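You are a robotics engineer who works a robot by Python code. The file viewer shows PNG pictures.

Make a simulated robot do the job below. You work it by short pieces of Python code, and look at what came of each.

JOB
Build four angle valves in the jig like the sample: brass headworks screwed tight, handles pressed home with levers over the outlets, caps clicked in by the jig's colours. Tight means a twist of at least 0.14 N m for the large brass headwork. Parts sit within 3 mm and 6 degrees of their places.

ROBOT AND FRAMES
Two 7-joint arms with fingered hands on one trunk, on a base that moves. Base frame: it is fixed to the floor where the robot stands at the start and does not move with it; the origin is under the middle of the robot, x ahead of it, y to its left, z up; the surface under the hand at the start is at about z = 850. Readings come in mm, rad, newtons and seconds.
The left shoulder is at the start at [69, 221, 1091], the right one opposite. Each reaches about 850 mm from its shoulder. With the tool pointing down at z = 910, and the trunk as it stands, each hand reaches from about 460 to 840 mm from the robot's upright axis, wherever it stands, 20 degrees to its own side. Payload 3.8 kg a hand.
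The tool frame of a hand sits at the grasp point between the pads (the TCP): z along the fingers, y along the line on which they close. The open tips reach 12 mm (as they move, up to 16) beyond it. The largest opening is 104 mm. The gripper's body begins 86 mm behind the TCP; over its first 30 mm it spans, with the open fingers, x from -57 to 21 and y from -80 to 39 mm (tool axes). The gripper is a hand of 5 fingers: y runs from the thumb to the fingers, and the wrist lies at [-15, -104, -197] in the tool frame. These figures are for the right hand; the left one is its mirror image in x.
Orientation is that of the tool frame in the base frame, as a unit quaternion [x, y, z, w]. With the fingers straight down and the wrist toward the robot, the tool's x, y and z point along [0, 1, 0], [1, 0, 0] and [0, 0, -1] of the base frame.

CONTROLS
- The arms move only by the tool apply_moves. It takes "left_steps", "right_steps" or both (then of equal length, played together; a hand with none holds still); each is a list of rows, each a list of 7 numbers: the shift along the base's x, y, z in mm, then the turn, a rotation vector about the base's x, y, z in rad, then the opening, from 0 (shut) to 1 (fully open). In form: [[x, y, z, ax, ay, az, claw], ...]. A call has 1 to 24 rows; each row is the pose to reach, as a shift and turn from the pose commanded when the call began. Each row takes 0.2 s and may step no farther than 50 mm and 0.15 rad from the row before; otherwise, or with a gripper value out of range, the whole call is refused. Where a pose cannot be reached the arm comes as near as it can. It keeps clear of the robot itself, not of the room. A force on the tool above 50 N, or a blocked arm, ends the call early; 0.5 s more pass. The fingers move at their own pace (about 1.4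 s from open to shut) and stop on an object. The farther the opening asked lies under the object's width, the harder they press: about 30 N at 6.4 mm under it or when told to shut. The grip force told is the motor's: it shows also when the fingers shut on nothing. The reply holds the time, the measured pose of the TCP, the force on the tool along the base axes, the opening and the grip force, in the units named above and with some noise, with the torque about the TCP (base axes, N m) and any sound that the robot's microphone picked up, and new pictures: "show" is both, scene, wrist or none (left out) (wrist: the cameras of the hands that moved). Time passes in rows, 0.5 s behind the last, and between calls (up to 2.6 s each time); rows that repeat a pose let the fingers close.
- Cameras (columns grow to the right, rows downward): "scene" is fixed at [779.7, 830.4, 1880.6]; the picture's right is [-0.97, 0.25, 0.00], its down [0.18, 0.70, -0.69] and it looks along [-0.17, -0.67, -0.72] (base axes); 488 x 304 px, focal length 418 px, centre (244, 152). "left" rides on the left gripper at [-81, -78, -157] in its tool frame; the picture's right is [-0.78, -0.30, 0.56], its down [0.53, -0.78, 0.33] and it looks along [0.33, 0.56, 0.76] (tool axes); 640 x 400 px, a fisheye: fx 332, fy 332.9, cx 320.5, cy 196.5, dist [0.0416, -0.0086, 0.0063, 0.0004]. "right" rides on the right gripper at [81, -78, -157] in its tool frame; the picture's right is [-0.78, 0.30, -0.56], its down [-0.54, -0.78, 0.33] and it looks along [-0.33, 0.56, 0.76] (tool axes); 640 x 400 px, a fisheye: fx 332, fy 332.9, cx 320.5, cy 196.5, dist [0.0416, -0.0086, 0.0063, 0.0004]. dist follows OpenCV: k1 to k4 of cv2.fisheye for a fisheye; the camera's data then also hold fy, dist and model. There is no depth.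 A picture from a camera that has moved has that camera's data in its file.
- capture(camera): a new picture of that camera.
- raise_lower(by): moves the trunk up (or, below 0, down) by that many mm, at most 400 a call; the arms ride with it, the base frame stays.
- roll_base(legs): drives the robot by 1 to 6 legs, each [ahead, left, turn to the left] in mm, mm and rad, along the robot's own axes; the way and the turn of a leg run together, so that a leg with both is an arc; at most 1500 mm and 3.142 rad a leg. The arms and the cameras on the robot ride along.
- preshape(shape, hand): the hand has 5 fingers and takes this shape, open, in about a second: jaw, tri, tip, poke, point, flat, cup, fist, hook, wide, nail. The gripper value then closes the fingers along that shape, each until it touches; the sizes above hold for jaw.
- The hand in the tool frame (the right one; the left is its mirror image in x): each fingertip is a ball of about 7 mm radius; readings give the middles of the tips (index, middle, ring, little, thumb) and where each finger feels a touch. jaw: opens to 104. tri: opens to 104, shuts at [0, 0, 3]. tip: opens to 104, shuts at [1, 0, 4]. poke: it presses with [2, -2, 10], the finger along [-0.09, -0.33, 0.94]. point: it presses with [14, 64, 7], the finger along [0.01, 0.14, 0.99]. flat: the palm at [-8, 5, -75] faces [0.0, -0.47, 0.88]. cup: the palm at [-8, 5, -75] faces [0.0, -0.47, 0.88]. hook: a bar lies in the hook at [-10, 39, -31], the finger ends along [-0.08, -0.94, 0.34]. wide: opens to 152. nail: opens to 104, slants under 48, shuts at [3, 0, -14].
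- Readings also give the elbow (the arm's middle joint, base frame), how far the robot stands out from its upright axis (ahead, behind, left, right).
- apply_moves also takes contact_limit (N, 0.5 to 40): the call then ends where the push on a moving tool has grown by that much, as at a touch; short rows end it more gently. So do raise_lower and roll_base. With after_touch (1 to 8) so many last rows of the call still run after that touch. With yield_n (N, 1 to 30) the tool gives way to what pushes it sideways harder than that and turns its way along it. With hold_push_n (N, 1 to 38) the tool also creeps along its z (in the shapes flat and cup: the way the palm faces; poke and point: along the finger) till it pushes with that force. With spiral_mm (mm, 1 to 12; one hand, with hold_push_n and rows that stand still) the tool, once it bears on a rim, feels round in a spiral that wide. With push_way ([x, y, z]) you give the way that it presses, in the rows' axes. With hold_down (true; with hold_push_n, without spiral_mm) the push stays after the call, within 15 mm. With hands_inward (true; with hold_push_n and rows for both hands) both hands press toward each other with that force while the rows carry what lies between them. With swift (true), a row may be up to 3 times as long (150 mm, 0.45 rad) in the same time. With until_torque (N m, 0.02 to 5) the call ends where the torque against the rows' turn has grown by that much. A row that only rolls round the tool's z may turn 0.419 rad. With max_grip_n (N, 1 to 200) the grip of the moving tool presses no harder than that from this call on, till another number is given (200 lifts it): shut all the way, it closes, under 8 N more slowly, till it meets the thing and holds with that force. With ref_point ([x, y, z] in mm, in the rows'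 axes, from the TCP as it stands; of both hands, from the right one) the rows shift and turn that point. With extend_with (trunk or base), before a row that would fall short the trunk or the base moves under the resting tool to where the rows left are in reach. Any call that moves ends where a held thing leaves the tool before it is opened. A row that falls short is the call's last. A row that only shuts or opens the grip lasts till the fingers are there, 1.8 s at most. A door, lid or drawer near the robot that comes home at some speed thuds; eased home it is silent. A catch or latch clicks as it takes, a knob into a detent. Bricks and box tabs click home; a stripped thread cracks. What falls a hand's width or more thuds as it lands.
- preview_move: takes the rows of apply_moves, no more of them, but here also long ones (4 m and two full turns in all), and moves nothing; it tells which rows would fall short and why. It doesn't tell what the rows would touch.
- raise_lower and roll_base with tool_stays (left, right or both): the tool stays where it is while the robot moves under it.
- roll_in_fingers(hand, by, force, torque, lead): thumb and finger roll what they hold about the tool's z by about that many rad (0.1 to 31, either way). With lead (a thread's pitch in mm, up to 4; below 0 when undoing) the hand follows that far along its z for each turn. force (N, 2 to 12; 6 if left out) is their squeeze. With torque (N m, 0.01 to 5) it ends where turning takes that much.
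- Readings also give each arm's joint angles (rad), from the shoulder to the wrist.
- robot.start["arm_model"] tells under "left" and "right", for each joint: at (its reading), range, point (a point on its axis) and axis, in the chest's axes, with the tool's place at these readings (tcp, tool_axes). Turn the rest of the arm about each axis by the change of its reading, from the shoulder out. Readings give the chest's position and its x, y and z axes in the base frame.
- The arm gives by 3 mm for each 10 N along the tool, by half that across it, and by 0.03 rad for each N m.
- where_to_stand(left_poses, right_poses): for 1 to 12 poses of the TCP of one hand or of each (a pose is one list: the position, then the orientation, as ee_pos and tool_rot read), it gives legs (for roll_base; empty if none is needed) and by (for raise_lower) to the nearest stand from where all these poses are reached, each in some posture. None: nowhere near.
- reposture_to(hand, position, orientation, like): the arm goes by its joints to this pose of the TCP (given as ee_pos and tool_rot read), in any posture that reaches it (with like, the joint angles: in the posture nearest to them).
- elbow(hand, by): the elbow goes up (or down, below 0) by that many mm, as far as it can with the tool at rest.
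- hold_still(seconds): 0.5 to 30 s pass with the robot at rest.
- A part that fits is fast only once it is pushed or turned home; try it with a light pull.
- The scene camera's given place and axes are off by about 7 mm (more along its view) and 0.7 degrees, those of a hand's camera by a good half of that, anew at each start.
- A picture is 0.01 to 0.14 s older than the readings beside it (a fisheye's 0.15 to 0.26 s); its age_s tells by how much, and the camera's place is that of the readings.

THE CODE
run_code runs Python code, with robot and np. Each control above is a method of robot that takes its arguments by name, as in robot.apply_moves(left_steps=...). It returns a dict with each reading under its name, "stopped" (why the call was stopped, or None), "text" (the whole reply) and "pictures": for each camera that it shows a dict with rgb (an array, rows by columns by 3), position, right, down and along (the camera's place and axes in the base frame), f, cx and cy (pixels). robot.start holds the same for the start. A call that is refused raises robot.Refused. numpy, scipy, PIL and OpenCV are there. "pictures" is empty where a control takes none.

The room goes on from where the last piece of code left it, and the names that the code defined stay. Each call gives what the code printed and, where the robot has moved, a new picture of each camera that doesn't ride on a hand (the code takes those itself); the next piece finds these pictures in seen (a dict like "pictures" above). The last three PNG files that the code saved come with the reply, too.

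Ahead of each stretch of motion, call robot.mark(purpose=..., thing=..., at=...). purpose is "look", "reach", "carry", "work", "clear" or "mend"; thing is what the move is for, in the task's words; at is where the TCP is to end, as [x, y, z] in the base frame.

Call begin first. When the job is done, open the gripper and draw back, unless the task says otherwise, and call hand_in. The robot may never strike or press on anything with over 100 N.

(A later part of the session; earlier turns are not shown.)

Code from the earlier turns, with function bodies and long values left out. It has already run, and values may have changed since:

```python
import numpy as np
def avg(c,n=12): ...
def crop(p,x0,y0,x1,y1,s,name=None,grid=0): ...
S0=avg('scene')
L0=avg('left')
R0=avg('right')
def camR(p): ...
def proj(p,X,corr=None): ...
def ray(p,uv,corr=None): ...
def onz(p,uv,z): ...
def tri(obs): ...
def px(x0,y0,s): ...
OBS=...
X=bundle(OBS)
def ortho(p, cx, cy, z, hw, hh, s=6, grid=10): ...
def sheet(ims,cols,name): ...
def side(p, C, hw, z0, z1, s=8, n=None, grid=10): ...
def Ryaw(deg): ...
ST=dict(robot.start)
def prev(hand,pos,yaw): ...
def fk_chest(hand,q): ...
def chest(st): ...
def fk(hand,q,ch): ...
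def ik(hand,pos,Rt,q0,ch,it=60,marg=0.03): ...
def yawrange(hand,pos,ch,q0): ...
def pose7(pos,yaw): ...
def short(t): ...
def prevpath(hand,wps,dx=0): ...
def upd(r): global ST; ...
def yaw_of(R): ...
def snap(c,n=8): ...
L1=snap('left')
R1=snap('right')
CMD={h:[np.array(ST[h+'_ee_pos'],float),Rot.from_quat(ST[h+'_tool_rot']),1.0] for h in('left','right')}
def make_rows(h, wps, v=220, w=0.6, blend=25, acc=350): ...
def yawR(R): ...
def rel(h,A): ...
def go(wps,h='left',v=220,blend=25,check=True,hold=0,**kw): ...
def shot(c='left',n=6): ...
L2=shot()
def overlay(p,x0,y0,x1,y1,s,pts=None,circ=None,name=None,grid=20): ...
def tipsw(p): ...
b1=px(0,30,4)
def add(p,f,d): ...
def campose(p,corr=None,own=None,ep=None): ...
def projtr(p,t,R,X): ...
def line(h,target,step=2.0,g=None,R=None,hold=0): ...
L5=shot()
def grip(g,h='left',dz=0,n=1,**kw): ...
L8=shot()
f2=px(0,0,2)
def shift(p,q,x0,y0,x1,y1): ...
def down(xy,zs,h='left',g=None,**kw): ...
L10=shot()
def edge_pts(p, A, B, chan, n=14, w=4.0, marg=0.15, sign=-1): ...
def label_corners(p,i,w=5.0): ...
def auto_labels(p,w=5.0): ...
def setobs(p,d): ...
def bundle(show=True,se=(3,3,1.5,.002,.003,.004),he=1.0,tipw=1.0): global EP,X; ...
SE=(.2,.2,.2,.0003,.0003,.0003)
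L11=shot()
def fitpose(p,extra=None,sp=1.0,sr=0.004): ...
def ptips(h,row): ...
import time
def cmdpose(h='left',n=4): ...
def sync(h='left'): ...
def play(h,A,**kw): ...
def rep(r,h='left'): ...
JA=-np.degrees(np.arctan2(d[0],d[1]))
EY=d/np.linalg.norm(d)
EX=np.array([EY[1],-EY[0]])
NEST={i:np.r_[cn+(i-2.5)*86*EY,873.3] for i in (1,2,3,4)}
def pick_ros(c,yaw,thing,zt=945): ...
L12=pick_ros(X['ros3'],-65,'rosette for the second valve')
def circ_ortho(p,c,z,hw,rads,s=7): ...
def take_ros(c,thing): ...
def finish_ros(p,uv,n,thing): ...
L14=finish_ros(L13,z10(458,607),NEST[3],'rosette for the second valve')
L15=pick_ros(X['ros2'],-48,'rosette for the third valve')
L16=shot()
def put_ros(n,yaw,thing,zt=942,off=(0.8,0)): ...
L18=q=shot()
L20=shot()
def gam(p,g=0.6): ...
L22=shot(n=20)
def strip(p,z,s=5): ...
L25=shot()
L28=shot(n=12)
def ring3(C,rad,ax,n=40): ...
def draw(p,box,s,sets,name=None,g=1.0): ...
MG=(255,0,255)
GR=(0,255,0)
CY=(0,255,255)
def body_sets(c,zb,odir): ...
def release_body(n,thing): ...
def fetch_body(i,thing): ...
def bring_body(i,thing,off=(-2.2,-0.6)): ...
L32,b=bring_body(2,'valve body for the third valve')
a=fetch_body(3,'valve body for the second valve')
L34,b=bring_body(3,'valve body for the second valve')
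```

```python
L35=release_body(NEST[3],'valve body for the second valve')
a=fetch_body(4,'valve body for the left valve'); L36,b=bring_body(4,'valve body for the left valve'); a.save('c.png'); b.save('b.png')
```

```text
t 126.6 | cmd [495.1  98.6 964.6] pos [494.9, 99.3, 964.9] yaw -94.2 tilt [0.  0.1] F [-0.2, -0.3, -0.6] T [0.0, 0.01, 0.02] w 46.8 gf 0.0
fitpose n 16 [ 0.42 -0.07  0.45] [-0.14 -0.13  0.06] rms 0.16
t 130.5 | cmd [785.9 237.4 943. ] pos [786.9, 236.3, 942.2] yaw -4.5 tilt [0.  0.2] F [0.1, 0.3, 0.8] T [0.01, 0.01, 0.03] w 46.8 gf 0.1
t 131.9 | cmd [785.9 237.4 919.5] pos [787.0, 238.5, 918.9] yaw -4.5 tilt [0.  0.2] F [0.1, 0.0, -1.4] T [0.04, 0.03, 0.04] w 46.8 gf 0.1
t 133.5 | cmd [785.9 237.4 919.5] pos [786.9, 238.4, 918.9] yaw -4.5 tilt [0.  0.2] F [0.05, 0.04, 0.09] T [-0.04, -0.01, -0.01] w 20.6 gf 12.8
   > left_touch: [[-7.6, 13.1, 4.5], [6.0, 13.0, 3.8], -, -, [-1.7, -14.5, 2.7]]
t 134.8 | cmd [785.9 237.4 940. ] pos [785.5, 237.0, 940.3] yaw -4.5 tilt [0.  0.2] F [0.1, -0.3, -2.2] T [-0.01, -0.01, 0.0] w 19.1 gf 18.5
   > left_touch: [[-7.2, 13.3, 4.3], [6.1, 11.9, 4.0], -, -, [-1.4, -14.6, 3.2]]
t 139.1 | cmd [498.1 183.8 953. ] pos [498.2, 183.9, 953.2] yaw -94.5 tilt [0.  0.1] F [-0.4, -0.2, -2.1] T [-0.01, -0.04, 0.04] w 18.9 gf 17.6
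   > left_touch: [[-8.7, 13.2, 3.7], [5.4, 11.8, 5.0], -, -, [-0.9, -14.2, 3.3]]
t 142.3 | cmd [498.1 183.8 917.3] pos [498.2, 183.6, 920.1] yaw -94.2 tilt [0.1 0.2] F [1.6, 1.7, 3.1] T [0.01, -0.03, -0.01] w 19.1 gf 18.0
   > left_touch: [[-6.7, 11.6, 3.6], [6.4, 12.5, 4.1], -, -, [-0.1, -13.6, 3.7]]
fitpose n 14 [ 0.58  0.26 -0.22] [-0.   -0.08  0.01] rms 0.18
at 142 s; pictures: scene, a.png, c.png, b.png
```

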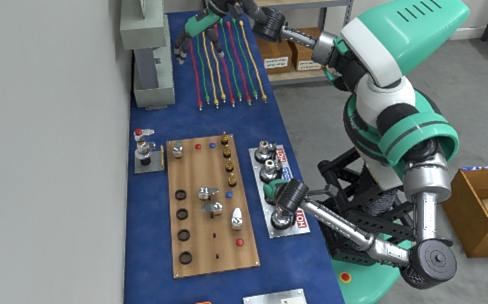

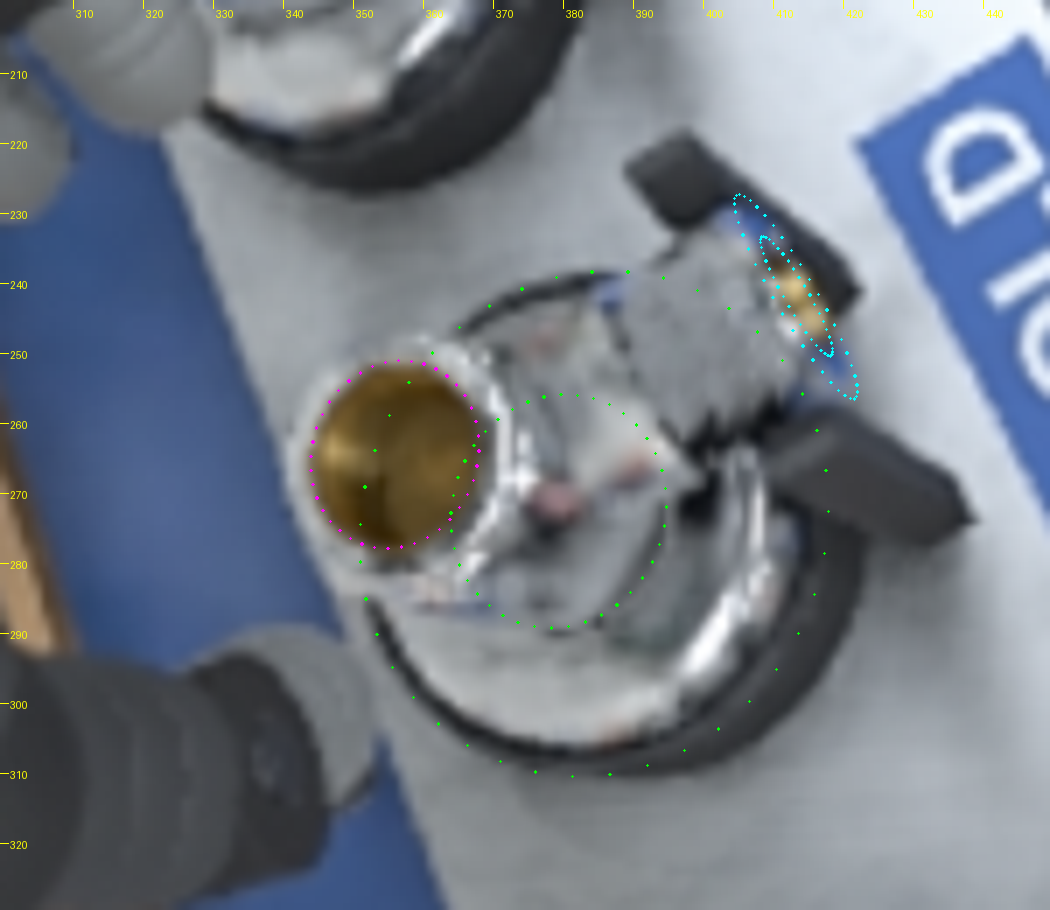

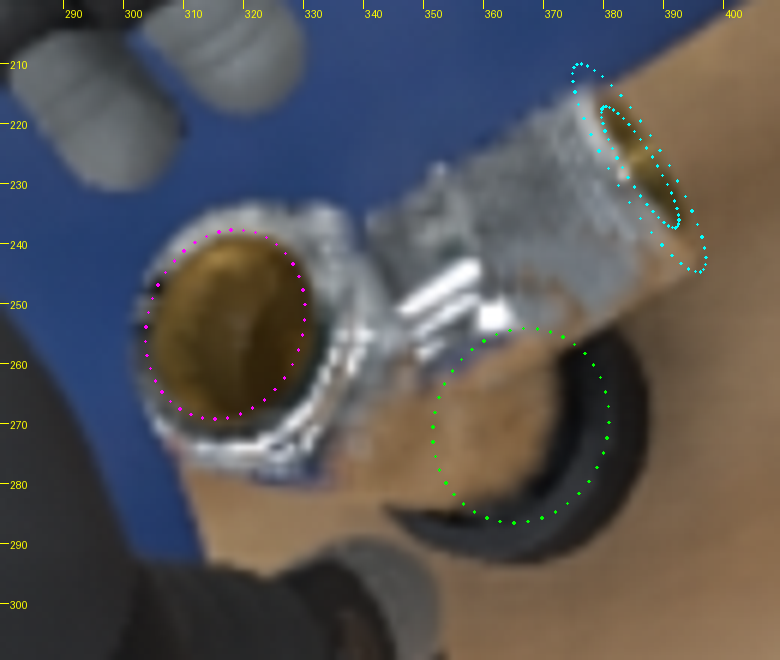

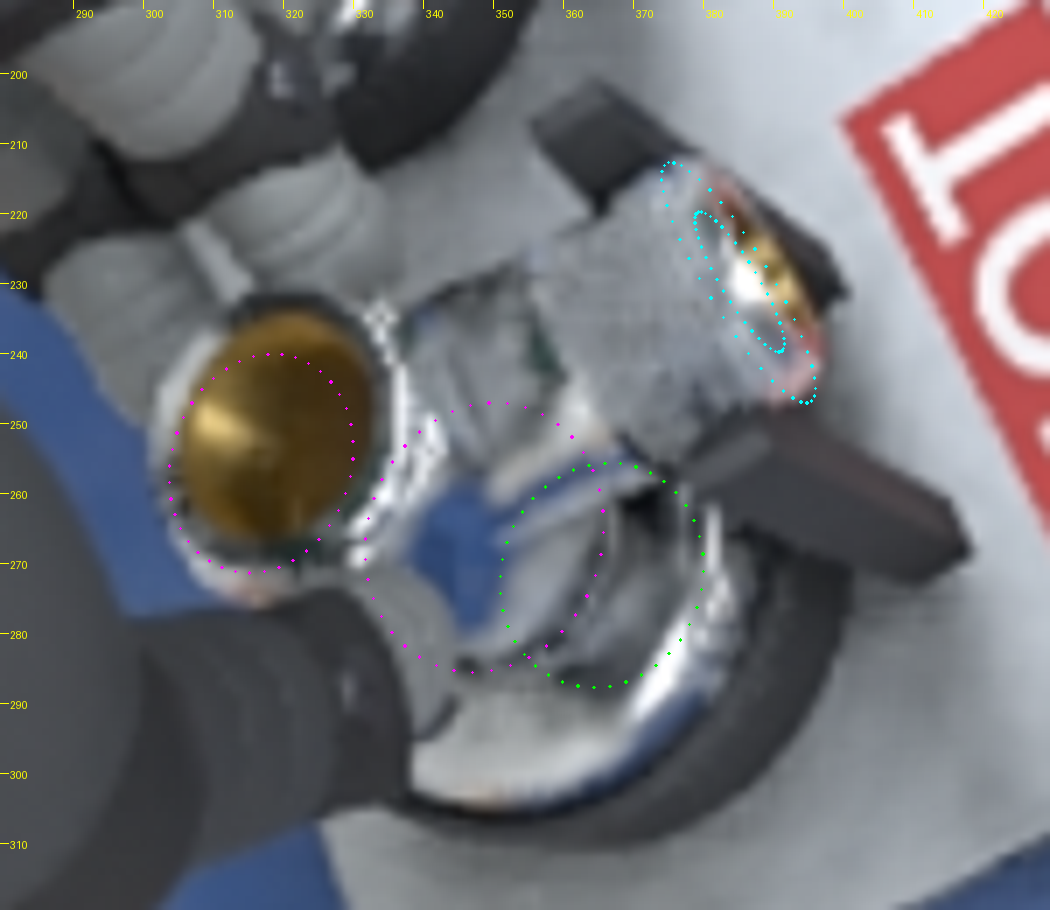

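```python
L37=release_body(NEST[4],'valve body for the left valve')
overlay(L37,200,0,480,330,4,{'b%d'%i:np.r_[NEST[i][:2],923.5] for i in NEST},name='c.png')
def hwz(p,i,s=9):
    uv=proj(p,X['hw%d'%i]-[0,0,25]); x0=int(np.clip(uv[0]-40,0,560)); y0=int(np.clip(uv[1]-40,0,320)); print(i,x0,y0); return crop(p,x0,y0,x0+80,y0+80,s//9*6,None,10)
sheet([hwz(L20,1),hwz(L20,2),hwz(L20,3),hwz(L12,4),hwz(L12,1),hwz(L12,2),hwz(L12,3),hwz(L15,2),hwz(L10,3)],3,'b.png')
```

```text
t 145.1 | cmd [501.8 184.4 964.6] pos [502.2, 185.5, 964.9] yaw -94.2 tilt [0.  0.2] F [0.1, -0.3, 0.3] T [-0.01, -0.02, -0.04] w 46.0 gf 0.0
fitpose n 16 [-0.47 -0.48 -0.21] [0.08 0.1  0.07] rms 0.96
1 363 78
2 360 183
3 350 307
4 400 270
1 396 0
2 402 68
3 404 158
2 560 209
3 168 65
at 145 s; pictures: scene, a.png, c.png, b.png
```

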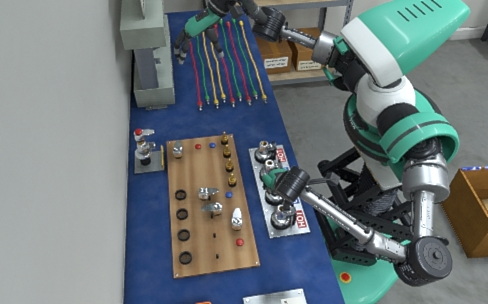

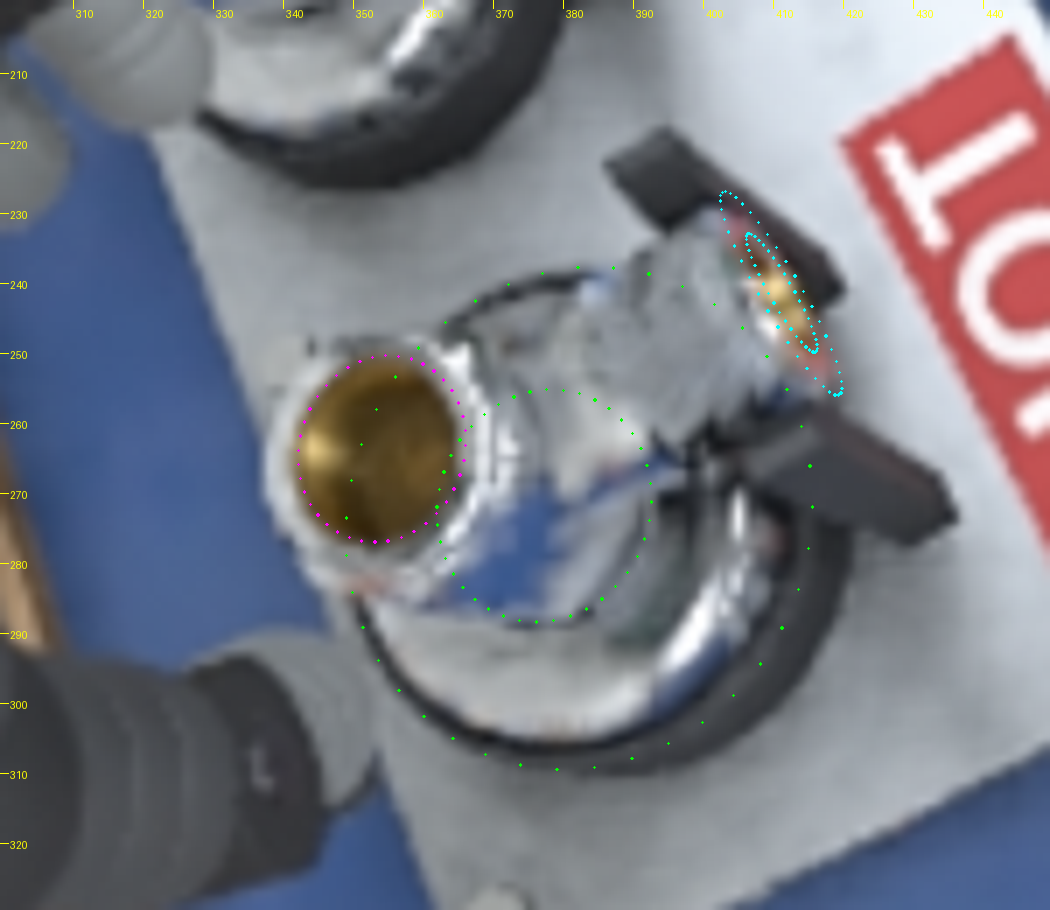

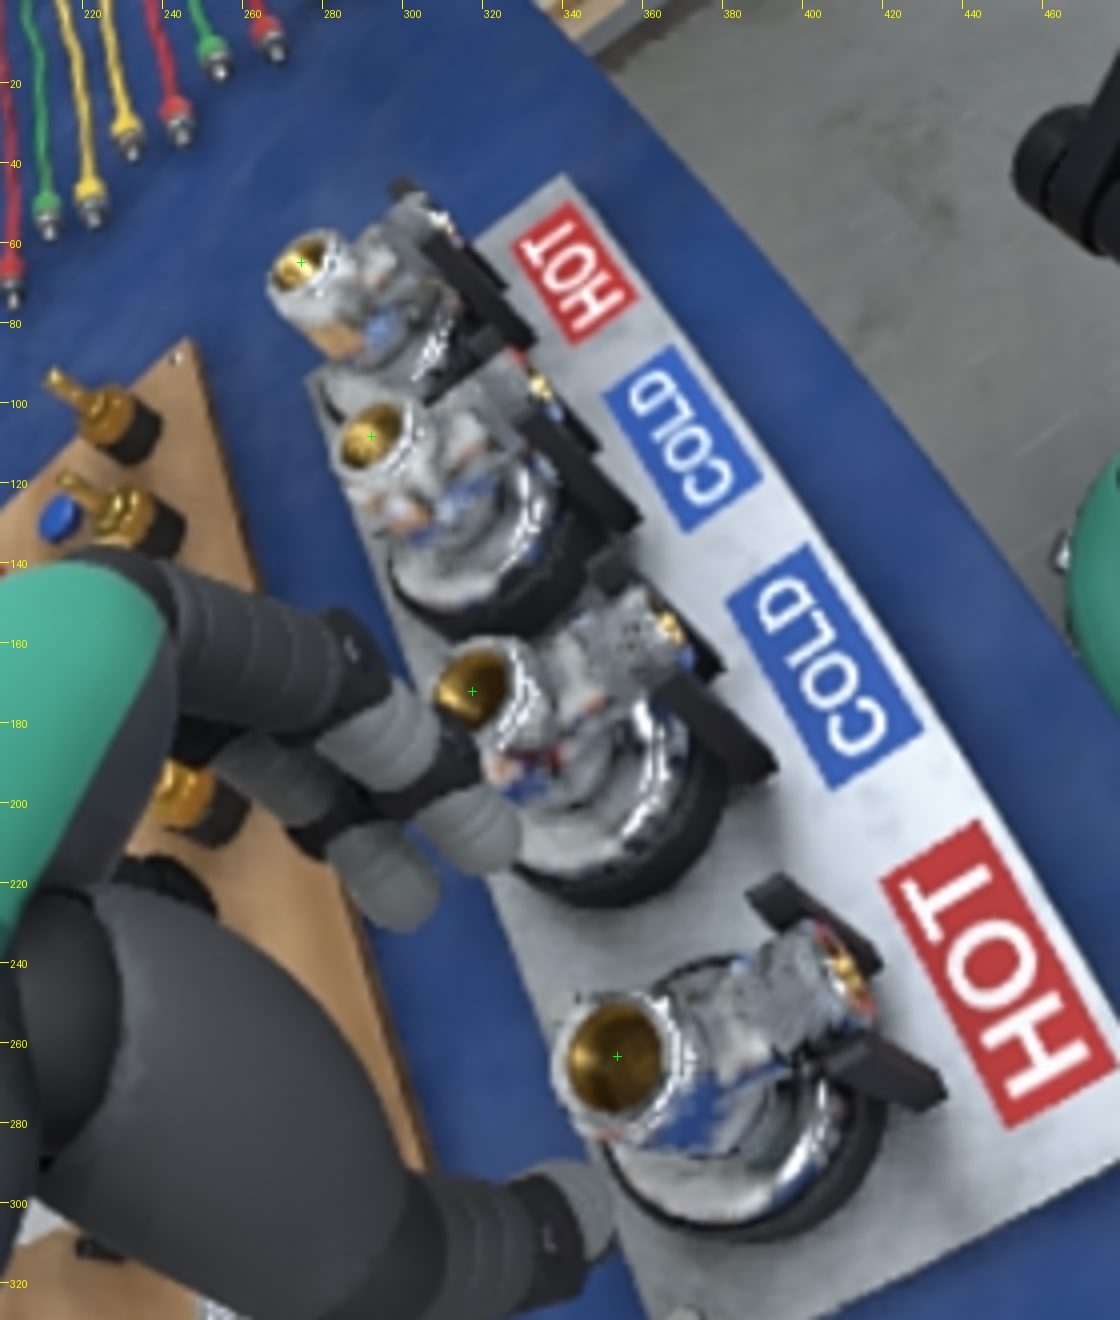

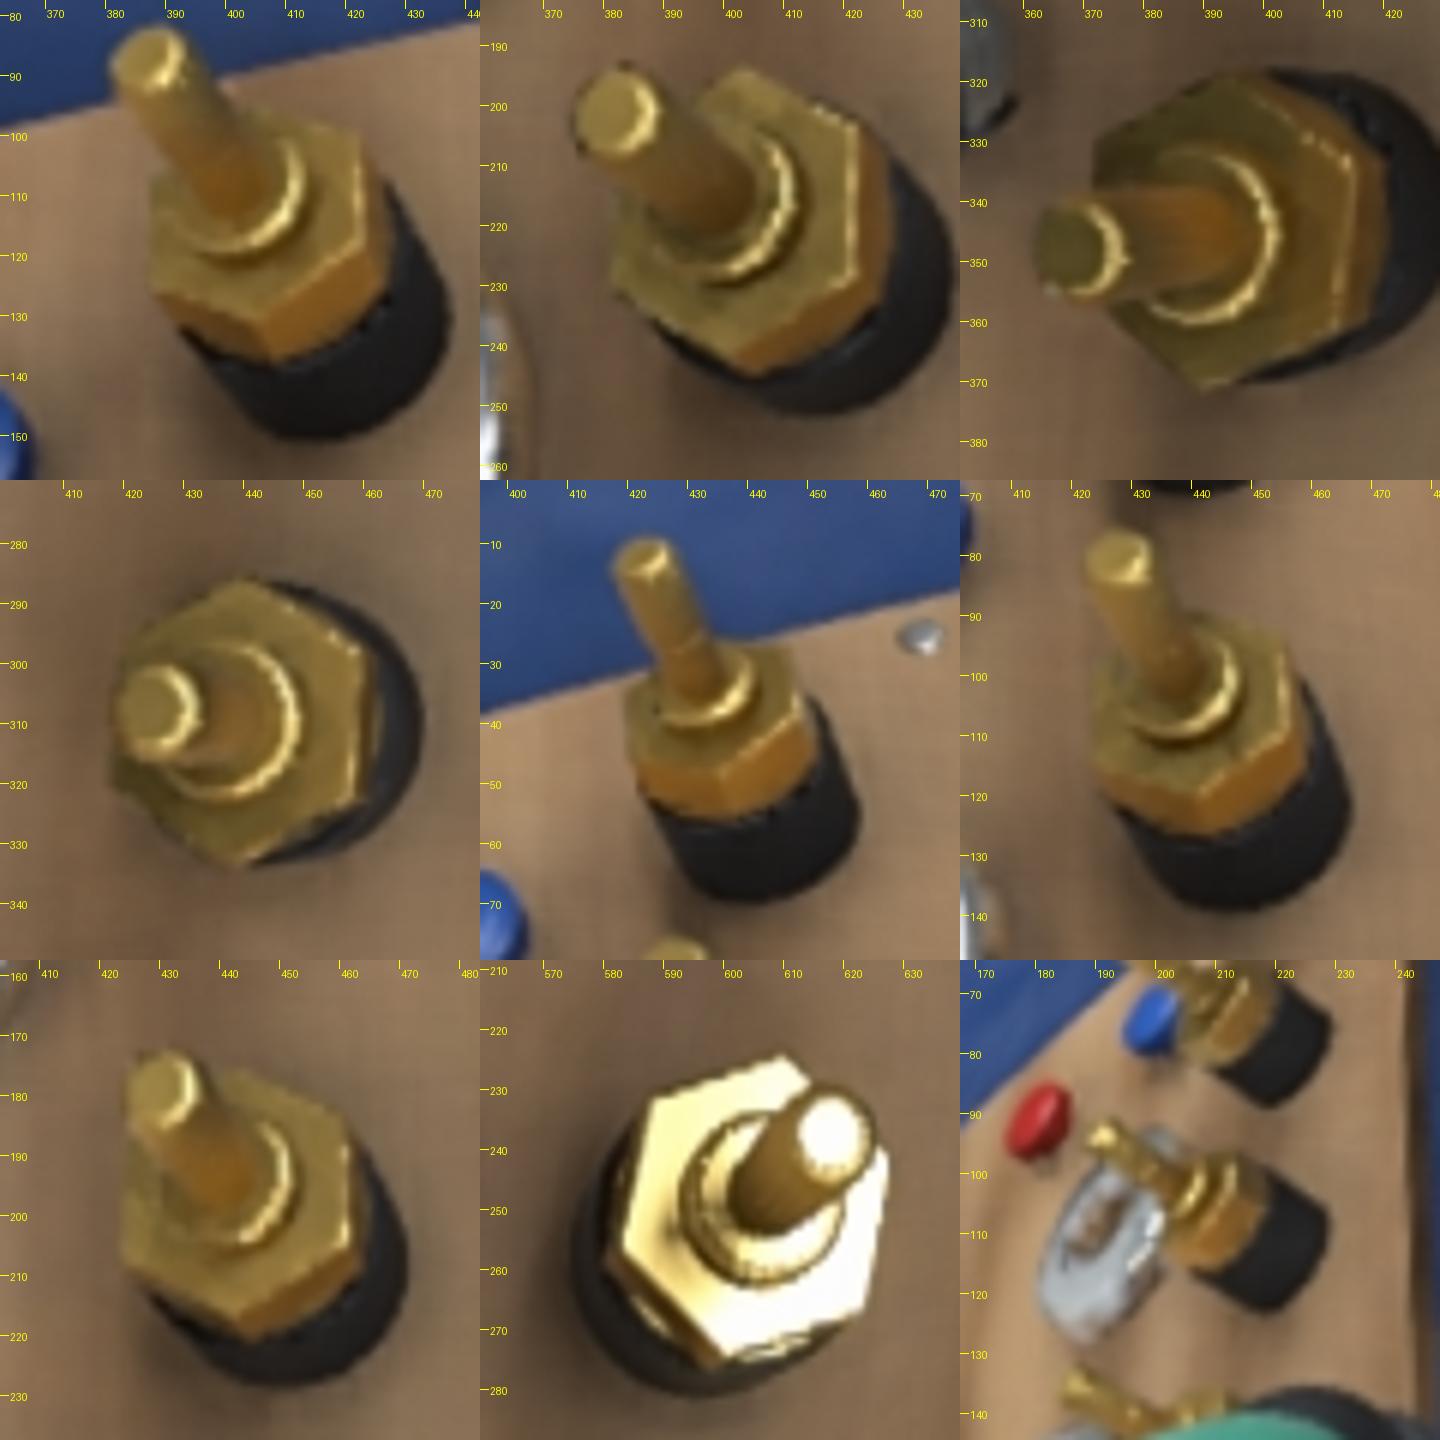

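```python
for i in (1,2,3,4): OBS['hw%d'%i]=[o for o in OBS['hw%d'%i] if o[0] is L8 or o[0] is L10 or o[0] is L0]
setobs(L20,dict(hw1=px(363,78,6)(148,62),hw2=px(360,183,6)(136,112),hw3=px(350,307,6)(120,250),capB1=f2(706,311),bs2=f2(908,177),bc2=f2(930,154),jc1=f2(1109,367),ros1=f2(652,510)))
setobs(L12,dict(hw4=px(400,270,6)(154,232),hw1=px(396,0,6)(163,85),hw2=px(402,68,6)(158,83),hw3=px(404,158,6)(163,128),capR1=f2(679,177),capB1=f2(781,153),capB2=f2(821,769),ros1=f2(747,298),ros3=f2(692,521),jc1=f2(1106,166),bs2=f2(939,53),hd1=f2(512,239),hd2=f2(561,712)))
setobs(L15,dict(hw2=px(560,209,6)(350,175),capR1=f2(937,286),capB1=f2(1085,314),ros1=f2(998,519),ros2=f2(697,524),hd1=f2(703,305),hw3=f2(1155,773),bore1=f2(438,777),bs1=f2(739,188)))
setobs(L16,dict(capR1=f2(919,247),capB1=f2(1085,274),ros1=f2(990,504),ros2=f2(653,510),hd1=f2(657,272)))
setobs(L25,dict(bore1=f2(675,526),hd1=f2(1128,290),hd2=f2(750,738),bs1=f2(1202,184)))
L15['loose']=3
keep={n:list(v) for n,v in OBS.items()}
use=[S0,L0,R0,L1,R1,L2,L5,L8,L10,L11,L12,L14,L15,L16,L18,L20,L22,L25,L28,L32,L35,L36]
for n in OBS: OBS[n]=[o for o in OBS[n] if any(o[0] is q for q in use)]
t=time.time(); bundle([k for k in X if k.startswith(('hw','hd','cap','nest','lip','l1','l4','bore1'))],se=SE,he=1.5); print(time.time()-t)
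```

```text
cost 181.1 {'scene': (array([-0.42, -0.79,  8.11]), array([-0.08,  0.22, -0.53])), 'left': (array([ 0.54,  1.54, -6.86]), array([0.1 , 0.31, 0.11])), 'right': (array([-3.01,  1.63,  1.41]), array([ 0.2 , -0.19,  0.32]))} EP [-0.05  0.05  0.07] [-0.   -0.01  0.  ]
scene [-0.   -0.07 -0.03] [0.02 0.04 0.01]
left [-0.42  0.62  0.51] [-0.08  0.06  0.05]
right [-0.16 -0.    0.33] [ 0.03 -0.02  0.04]
left [ 4.59  0.08 -1.88] [-0.04  0.24  0.04]
right [ 3.4   0.19 -2.1 ] [ 0.01  0.03 -0.05]
left [-0.27 -0.12  1.65] [-0.   -0.13 -0.01]
left [-0.23 -0.82  0.19] [-0.06 -0.01 -0.06]
left [-0.7   0.63 -0.41] [ 0.04  0.09 -0.08]
left [1.05 2.16 2.89] [-0.08 -0.1   0.06]
left [ 0.99 -0.4   0.31] [-0.07 -0.03  0.06]
left [ 0.49  1.16 -0.69] [-0.   -0.16  0.06]
left [ 1.26 -0.44 -0.52] [-0.06 -0.01  0.11]
left [-1.64 -0.51  0.59] [-0.04  0.18  1.26]
left [-0.19 -0.62  0.25] [ 0.04  0.06 -0.12]
left [-0.08 -0.72 -0.04] [-0.01 -0.   -0.08]
left [0.26 0.66 0.06] [ 0.07 -0.02  0.03]
left [0.05 0.34 0.6 ] [ 0.01 -0.    0.04]
left [-0.03  0.24 -1.11] [ 0.05  0.02 -0.  ]
left [-0.32 -0.82 -0.08] [-0.11  0.04 -0.03]
left [-0.43 -0.1  -0.64] [-0.01  0.05 -0.08]
left [ 0.31 -0.18  0.75] [-0.1  -0.05  0.07]
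left [ 0.43  0.16 -0.07] [ 0.01 -0.04  0.04]
tips [[-0.2, 0.0], [0.7, 0.3], [2.1, -0.7], [0.5, 0.4], [1.2, 0.5]]
capR1 [ 681.92 -166.86  865.75] [0.3 0.1 0.4 0.2 0.3 0.3 0.6 0.5 0.6 0.2]
capB1 [ 634.01 -161.09  865.6 ] [0.1 0.2 0.1 0.1 0.1 1.1 1.1 0.1 0.6 0.3]
capB2 [625.69  58.02 865.72] [0.1 0.2 0.2 0.2 0.2 0.5 0.2 0.4]
capR2 [632.67 226.16 865.65] [0.1 0.2 0.1 0.4 0.4 0.2]
bore1 [768.46  22.53 923.69] [0.1 0.2 0.3 0.5 0.1 0.5 0.1 0.2]
hw1 [ 590.26 -170.42  906.24] [0.3 0.5 0.4 0.3 0.2]
hw2 [ 595.09 -108.55  906.24] [0.7 0.8 0.6 0.7 0.3 0.4]
hw3 [599.85 -46.53 906.5 ] [0.3 0.6 0.2 0.3 0.7 0.5]
hw4 [605.59  15.81 906.29] [0.6 0.1]
nest1 [479.62 -73.63 873.04] [0.6 0.6]
nest2 [486.11  12.71 873.04] [0.3 0.4]
nest3 [492.69  99.09 873.03] [0.5 0.4]
nest4 [499.76 184.46 873.01] [0.3 0.7]
hd1 [ 752.33 -143.33  890.61] [0.3 0.2 1.4 0.4 0.3 0.4 1.2 0.2 0.7]
hd2 [701.47  45.47 890.48] [0.7 0.4 0.8 0.3 0.3 0.2 0.8 0.2]
hd3 [672.48 109.1  890.53] [0.3 0.  0.4 0.3 0.3 0.1 0.2]
hd4 [628.39 173.49 890.56] [0.1 0.8 1.  0.8 0.6]
l1b [430.79 -99.25 858.58] [1.  0.2 0.2 0.3 0.2 0.3 0.1 0.3 0.1 0.1]
l1c [405.93 -97.04 858.48] [0.5 0.2 0.6 0.1 0.1 0.8 0.2 0.3 0.4]
l1d [410.89 -36.61 858.5 ] [0.2 0.5 0.1 0.1 0.3 0.5 0.3 0.2 0.2 0.2]
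l1a [435.48 -38.66 858.46] [0.3 0.3 0.5 0.1 0.6 0.3 0.1 0.3 0.4 0.1 0.2 0.2 0.2]
l4b [451.4  157.72 858.49] [0.2 0.1 0.1 0.1 0.2 0.2 0.1 0.2]
l4c [426.49 159.76 858.47] [0.5 0.3 0.3 0.6 0.1 0.6 0.2 0.4]
l4d [431.43 220.5  858.49] [0.3 0.3 0.2 0.1 0.1 0.1]
l4a [456.46 218.57 858.49] [0.2 0.5 0.2 0.  0.  0.  0.1]
lip1 [479.83 -73.17 872.64] [0.3 0.3 0.4 0.3 0.1]
lip2 [486.84  12.31 872.61] [0.1 0.1 0.  0.1]
lip3 [494.47  98.03 872.61] [0.2 0.6 0.6]
lip4 [500.52 183.58 872.61] [0.1 0.1]
22.415941953659058
at 145 s; pictures: none, as the robot has not moved
```

```python
for i in NEST: NEST[i]=NEST[i]+[-0.3,-0.2,0]
v=px(360,183,6); w=px(402,68,6); u=px(560,209,6)
V=[tri([(L20,v(255,348)),(L12,w(235,316)),(L15,u(240,392))]),tri([(L20,v(378,283)),(L12,w(331,256)),(L15,u(385,348))]),tri([(L20,v(378,122)),(L12,w(324,160)),(L15,u(408,200))])]
for q in V: d=q-X['hw2']; print(q,np.hypot(*d[:2]),np.degrees(np.arctan2(d[1],d[0])))
def hexpts(c,z,R,a0):
    a=np.radians(a0+60*np.arange(7)); P=np.c_[c[0]+R*np.cos(a),c[1]+R*np.sin(a),np.full(7,z)]
    return np.concatenate([np.linspace(P[k],P[k+1],7) for k in range(6)])
def hw_sets(c,ztop,a0=None):
    s=[(ring3([c[0],c[1],ztop],3.8,[0,0,1],20),GR)]
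    if a0 is None: return s+[(ring3([c[0],c[1],ztop-22],12.7,[0,0,1]),MG),(ring3([c[0],c[1],ztop-32],12.7,[0,0,1]),CY)]
    return s+[(hexpts(c,ztop-22,12.7,a0),MG),(hexpts(c,ztop-32,12.7,a0),CY)]
def hwz(p,i,a0):
    uv=proj(p,X['hw%d'%i]-[0,0,25]); x0=int(np.clip(uv[0]-40,0,560)); y0=int(np.clip(uv[1]-40,0,320)); return draw(p,(x0,y0,x0+80,y0+80),6,hw_sets(X['hw%d'%i],906.3,a0))
a0=JA
sheet([hwz(L20,1,a0),hwz(L20,2,a0),hwz(L20,3,a0),hwz(L12,4,a0),hwz(L12,1,a0),hwz(L10,3,a0)],3,'b.png')
sc=tri([(S0,(138.0,131.0)),(R0,(281.0,97.5)),(R1,b1(1041,410)),(L16,px(90,40,8)(205,215)),(L5,px(110,0,7)(190,130)),(L15,f2(299,175))]); print('sample cap top',sc)
sheet([side(p,sc,45,880,1010,7) for p in (L16,L20,L5)],3,'a.png')
```

```text
[596.14 -96.84 880.36] 11.755651379520534 84.9158453001798
[ 584.8  -101.34  881.16] 12.570841396691751 144.98016014701088
[ 583.99 -114.18  880.99] 12.451457421710716 -153.0992874314705
sample cap top [ 859.13 -144.64  994.76]
at 145 s; pictures: b.png, a.png
```

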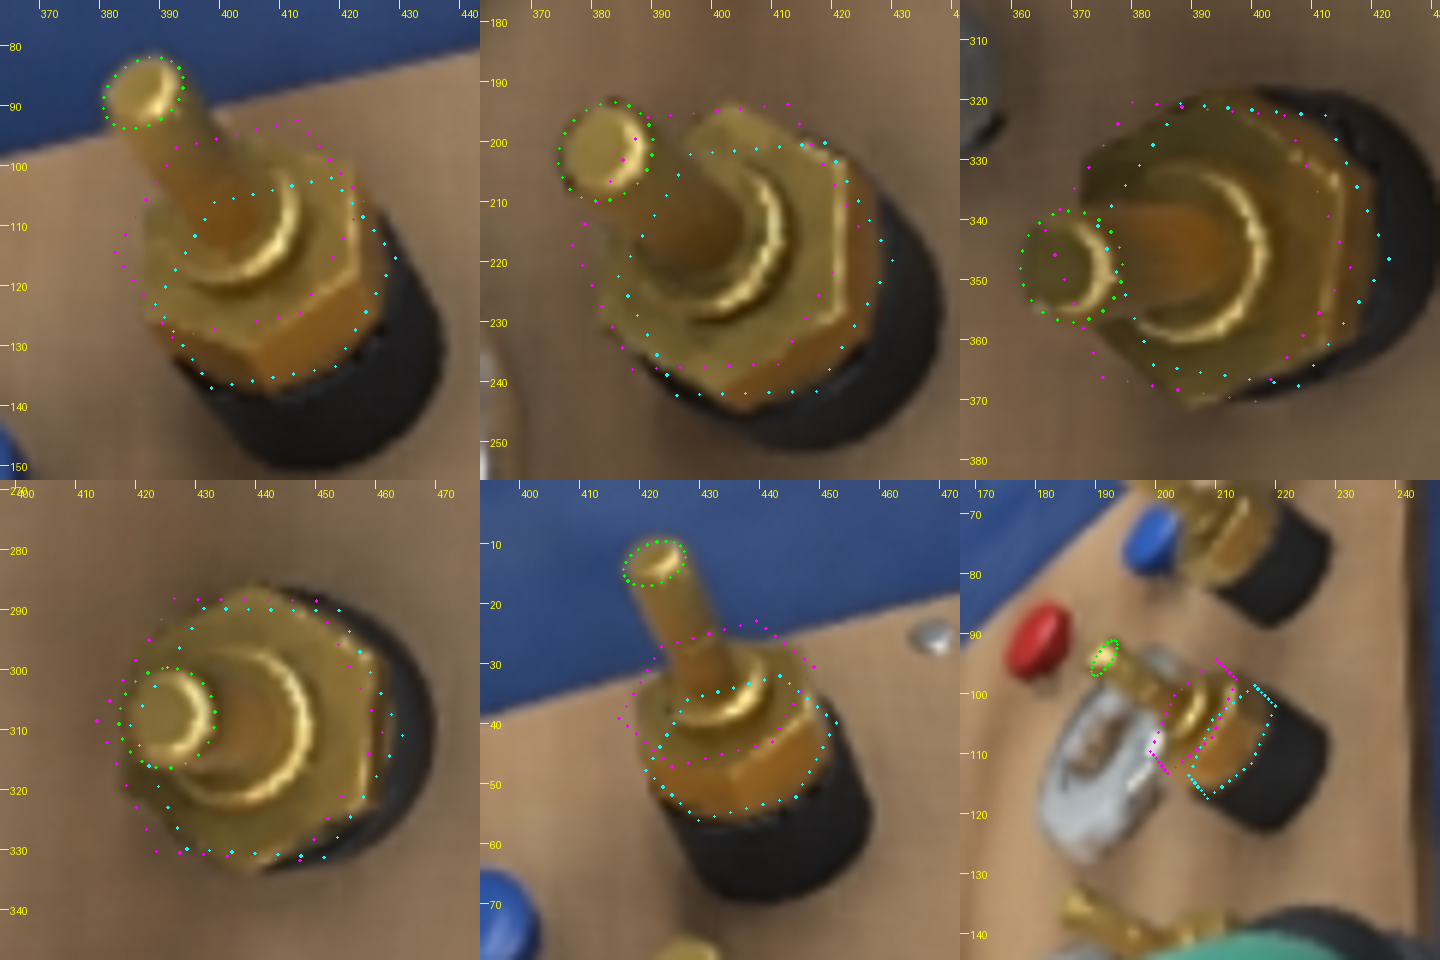

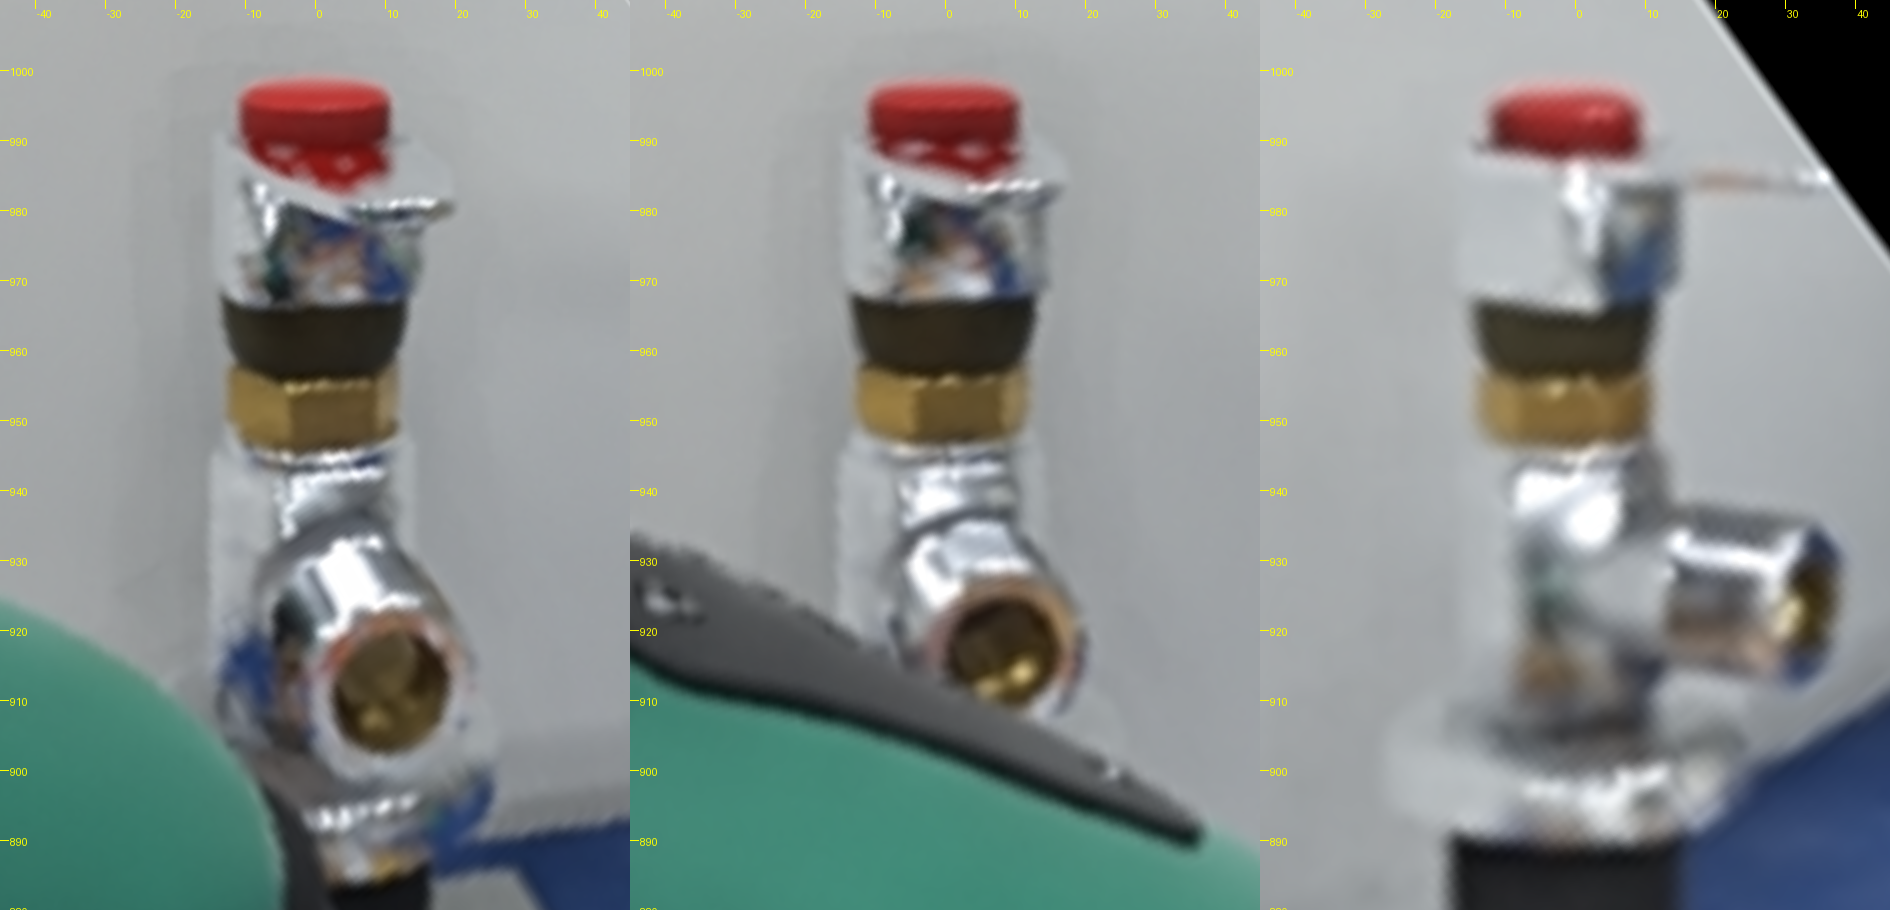

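```python
h=X['hw4']
robot.mark(purpose='reach',thing='brass headwork for the left valve',at=[h[0],h[1],882.5])
r=upd(robot.preshape(shape='tip',hand='left')); print(r['left_fingertips'],r['left_grip_width']); CMD['left'][2]=1.0; sync()
HY=JA-60
go([([h[0],h[1],965],HY,0.36),([h[0],h[1],922],HY,0.34)],v=180,blend=18,hold=1)
print(ST['left_fingertips'])
L38=shot(); draw(L38,(200,120,520,400),4,hw_sets(h,906.3,JA+30)+hw_sets(X['hw3'],906.3,JA+30)+[(tipsw(L38),GR)],'a.png')
```

```text
[[-2.1, 54.2, 3.0], [10.2, -3.3, -44.9], [24.9, -7.1, -56.7], [37.0, -7.8, -61.6], [0.1, -58.2, 1.7]] 93.6
t 148.9 | cmd [605.6  15.8 922. ] pos [605.5, 15.4, 923.3] yaw -64.5 tilt [ 0.  -0.1] F [0.2, 0.4, -0.3] T [0.04, 0.0, -0.01] w 33.1 gf 0.1
[[-0.1, 22.0, 4.3], [9.0, -3.6, -47.8], [24.9, -7.1, -56.7], [35.8, -8.3, -62.3], [-0.2, -24.3, 3.2]]
at 149 s; pictures: scene, a.png
```

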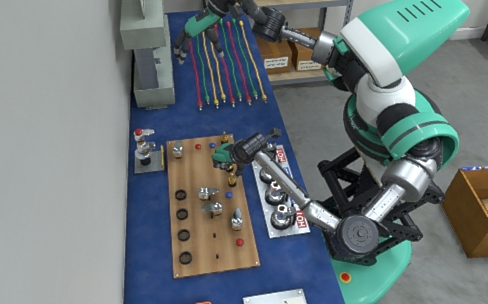

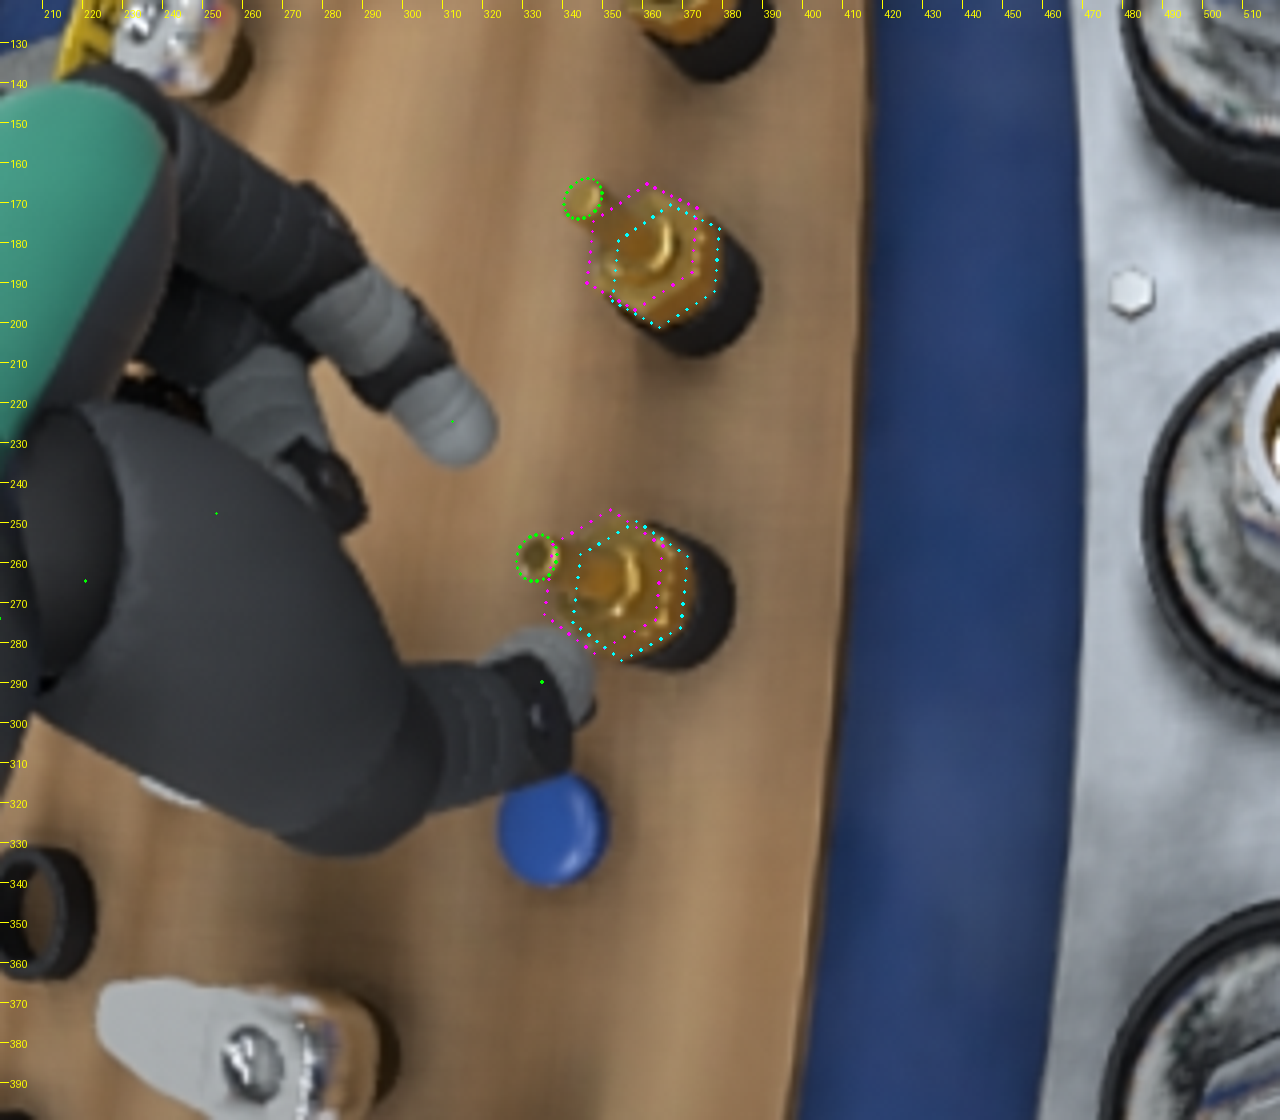

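```python
c=h[:2]+[0.3,-0.3]
r=down(c,[917,912,907,902,897,892,887,884,882.2],contact_limit=2); assert not r['stopped']
r=grip(0.0,max_grip_n=10); print(r['left_fingertips'])
L39=shot(); draw(L39,(250,180,400,320),7,hw_sets(h,906.3,JA+30)[:1]+[(tipsw(L39),GR)],'a.png')
```

```text
t 151.1 | cmd [605.9  15.5 882.2] pos [605.7, 15.5, 882.5] yaw -64.5 tilt [ 0.  -0.1] F [-0.2, -1.1, -0.2] T [0.02, 0.0, -0.02] w 33.6 gf 0.1
t 152.7 | cmd [605.9  15.5 882.2] pos [605.8, 15.6, 882.4] yaw -64.5 tilt [ 0.  -0.1] F [0.13, -0.25, -0.05] T [0.0, 0.01, -0.01] w 15.8 gf 10.1
   > left_touch: [[0.2, 11.0, 4.0], -, -, -, [0.4, -10.9, 2.9]]
[[0.2, 14.5, 4.5], [8.3, -4.1, -53.0], [24.4, -7.3, -59.2], [36.4, -7.9, -65.7], [0.7, -16.0, 3.4]]
at 153 s; pictures: scene, a.png
```

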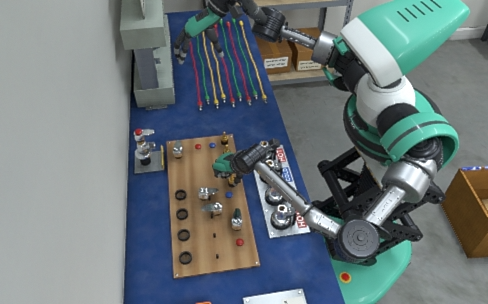

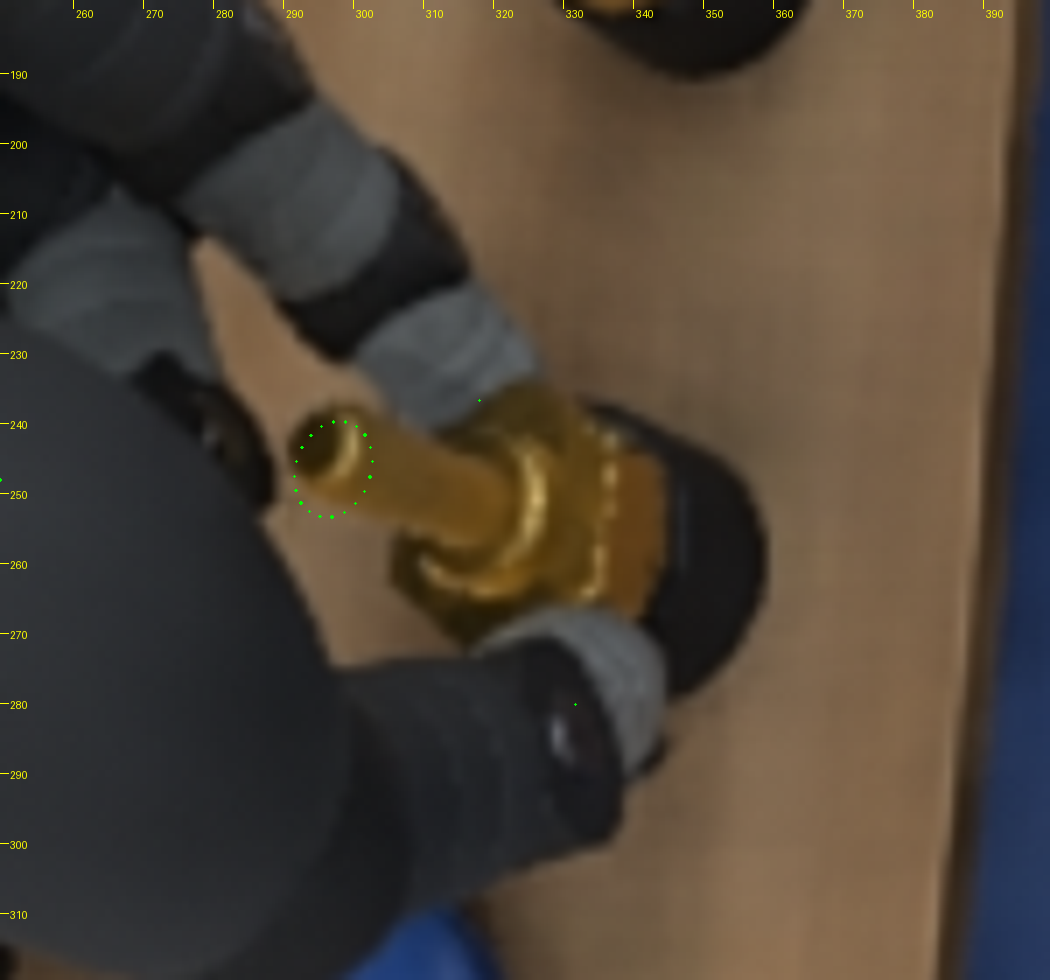

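```python
n=NEST[4]; p0=CMD['left'][0].copy()
robot.mark(purpose='carry',thing='brass headwork for the left valve',at=[n[0],n[1],938])
r=down(p0,[884,888,894,901,909]); assert r['left_grip_width']>12
r=go([([p0[0],p0[1],968],None,None),([n[0],n[1],968],None,None),([n[0],n[1],955],None,None)],v=170,blend=12,hold=2)
L40=shot(n=12); setobs(L40,auto_labels(L40)); fitpose(L40)
zt=955+24.1
draw(L40,(270,200,400,310),9,hw_sets(n,zt,JA+30)[:1]+[(ring3([n[0],n[1],zt-48],9,[0,0,1]),CY),(ring3([n[0],n[1],923.5],9.5,[0,0,1]),MG)],'a.png',g=0.8)
```

```text
t 154.1 | cmd [605.9  15.5 909. ] pos [605.3, 15.1, 909.5] yaw -64.5 tilt [ 0.  -0.1] F [0.7, 0.2, -0.5] T [-0.01, 0.05, 0.0] w 16.0 gf 9.8
   > left_touch: [[0.6, 10.6, 4.1], -, -, -, [0.0, -11.8, 3.2]]
t 156.9 | cmd [500.  184.2 955. ] pos [499.9, 182.5, 955.8] yaw -64.5 tilt [ 0.  -0.1] F [-0.15, 0.16, -0.72] T [-0.03, 0.01, 0.0] w 16.8 gf 9.9
   > left_touch: [[-0.1, 11.0, 3.4], -, -, -, [-1.3, -11.1, 3.8]]
fitpose n 14 [-0.24  1.5   1.26] [-0.08  0.02 -0.  ] rms 0.18
at 157 s; pictures: scene, a.png
```

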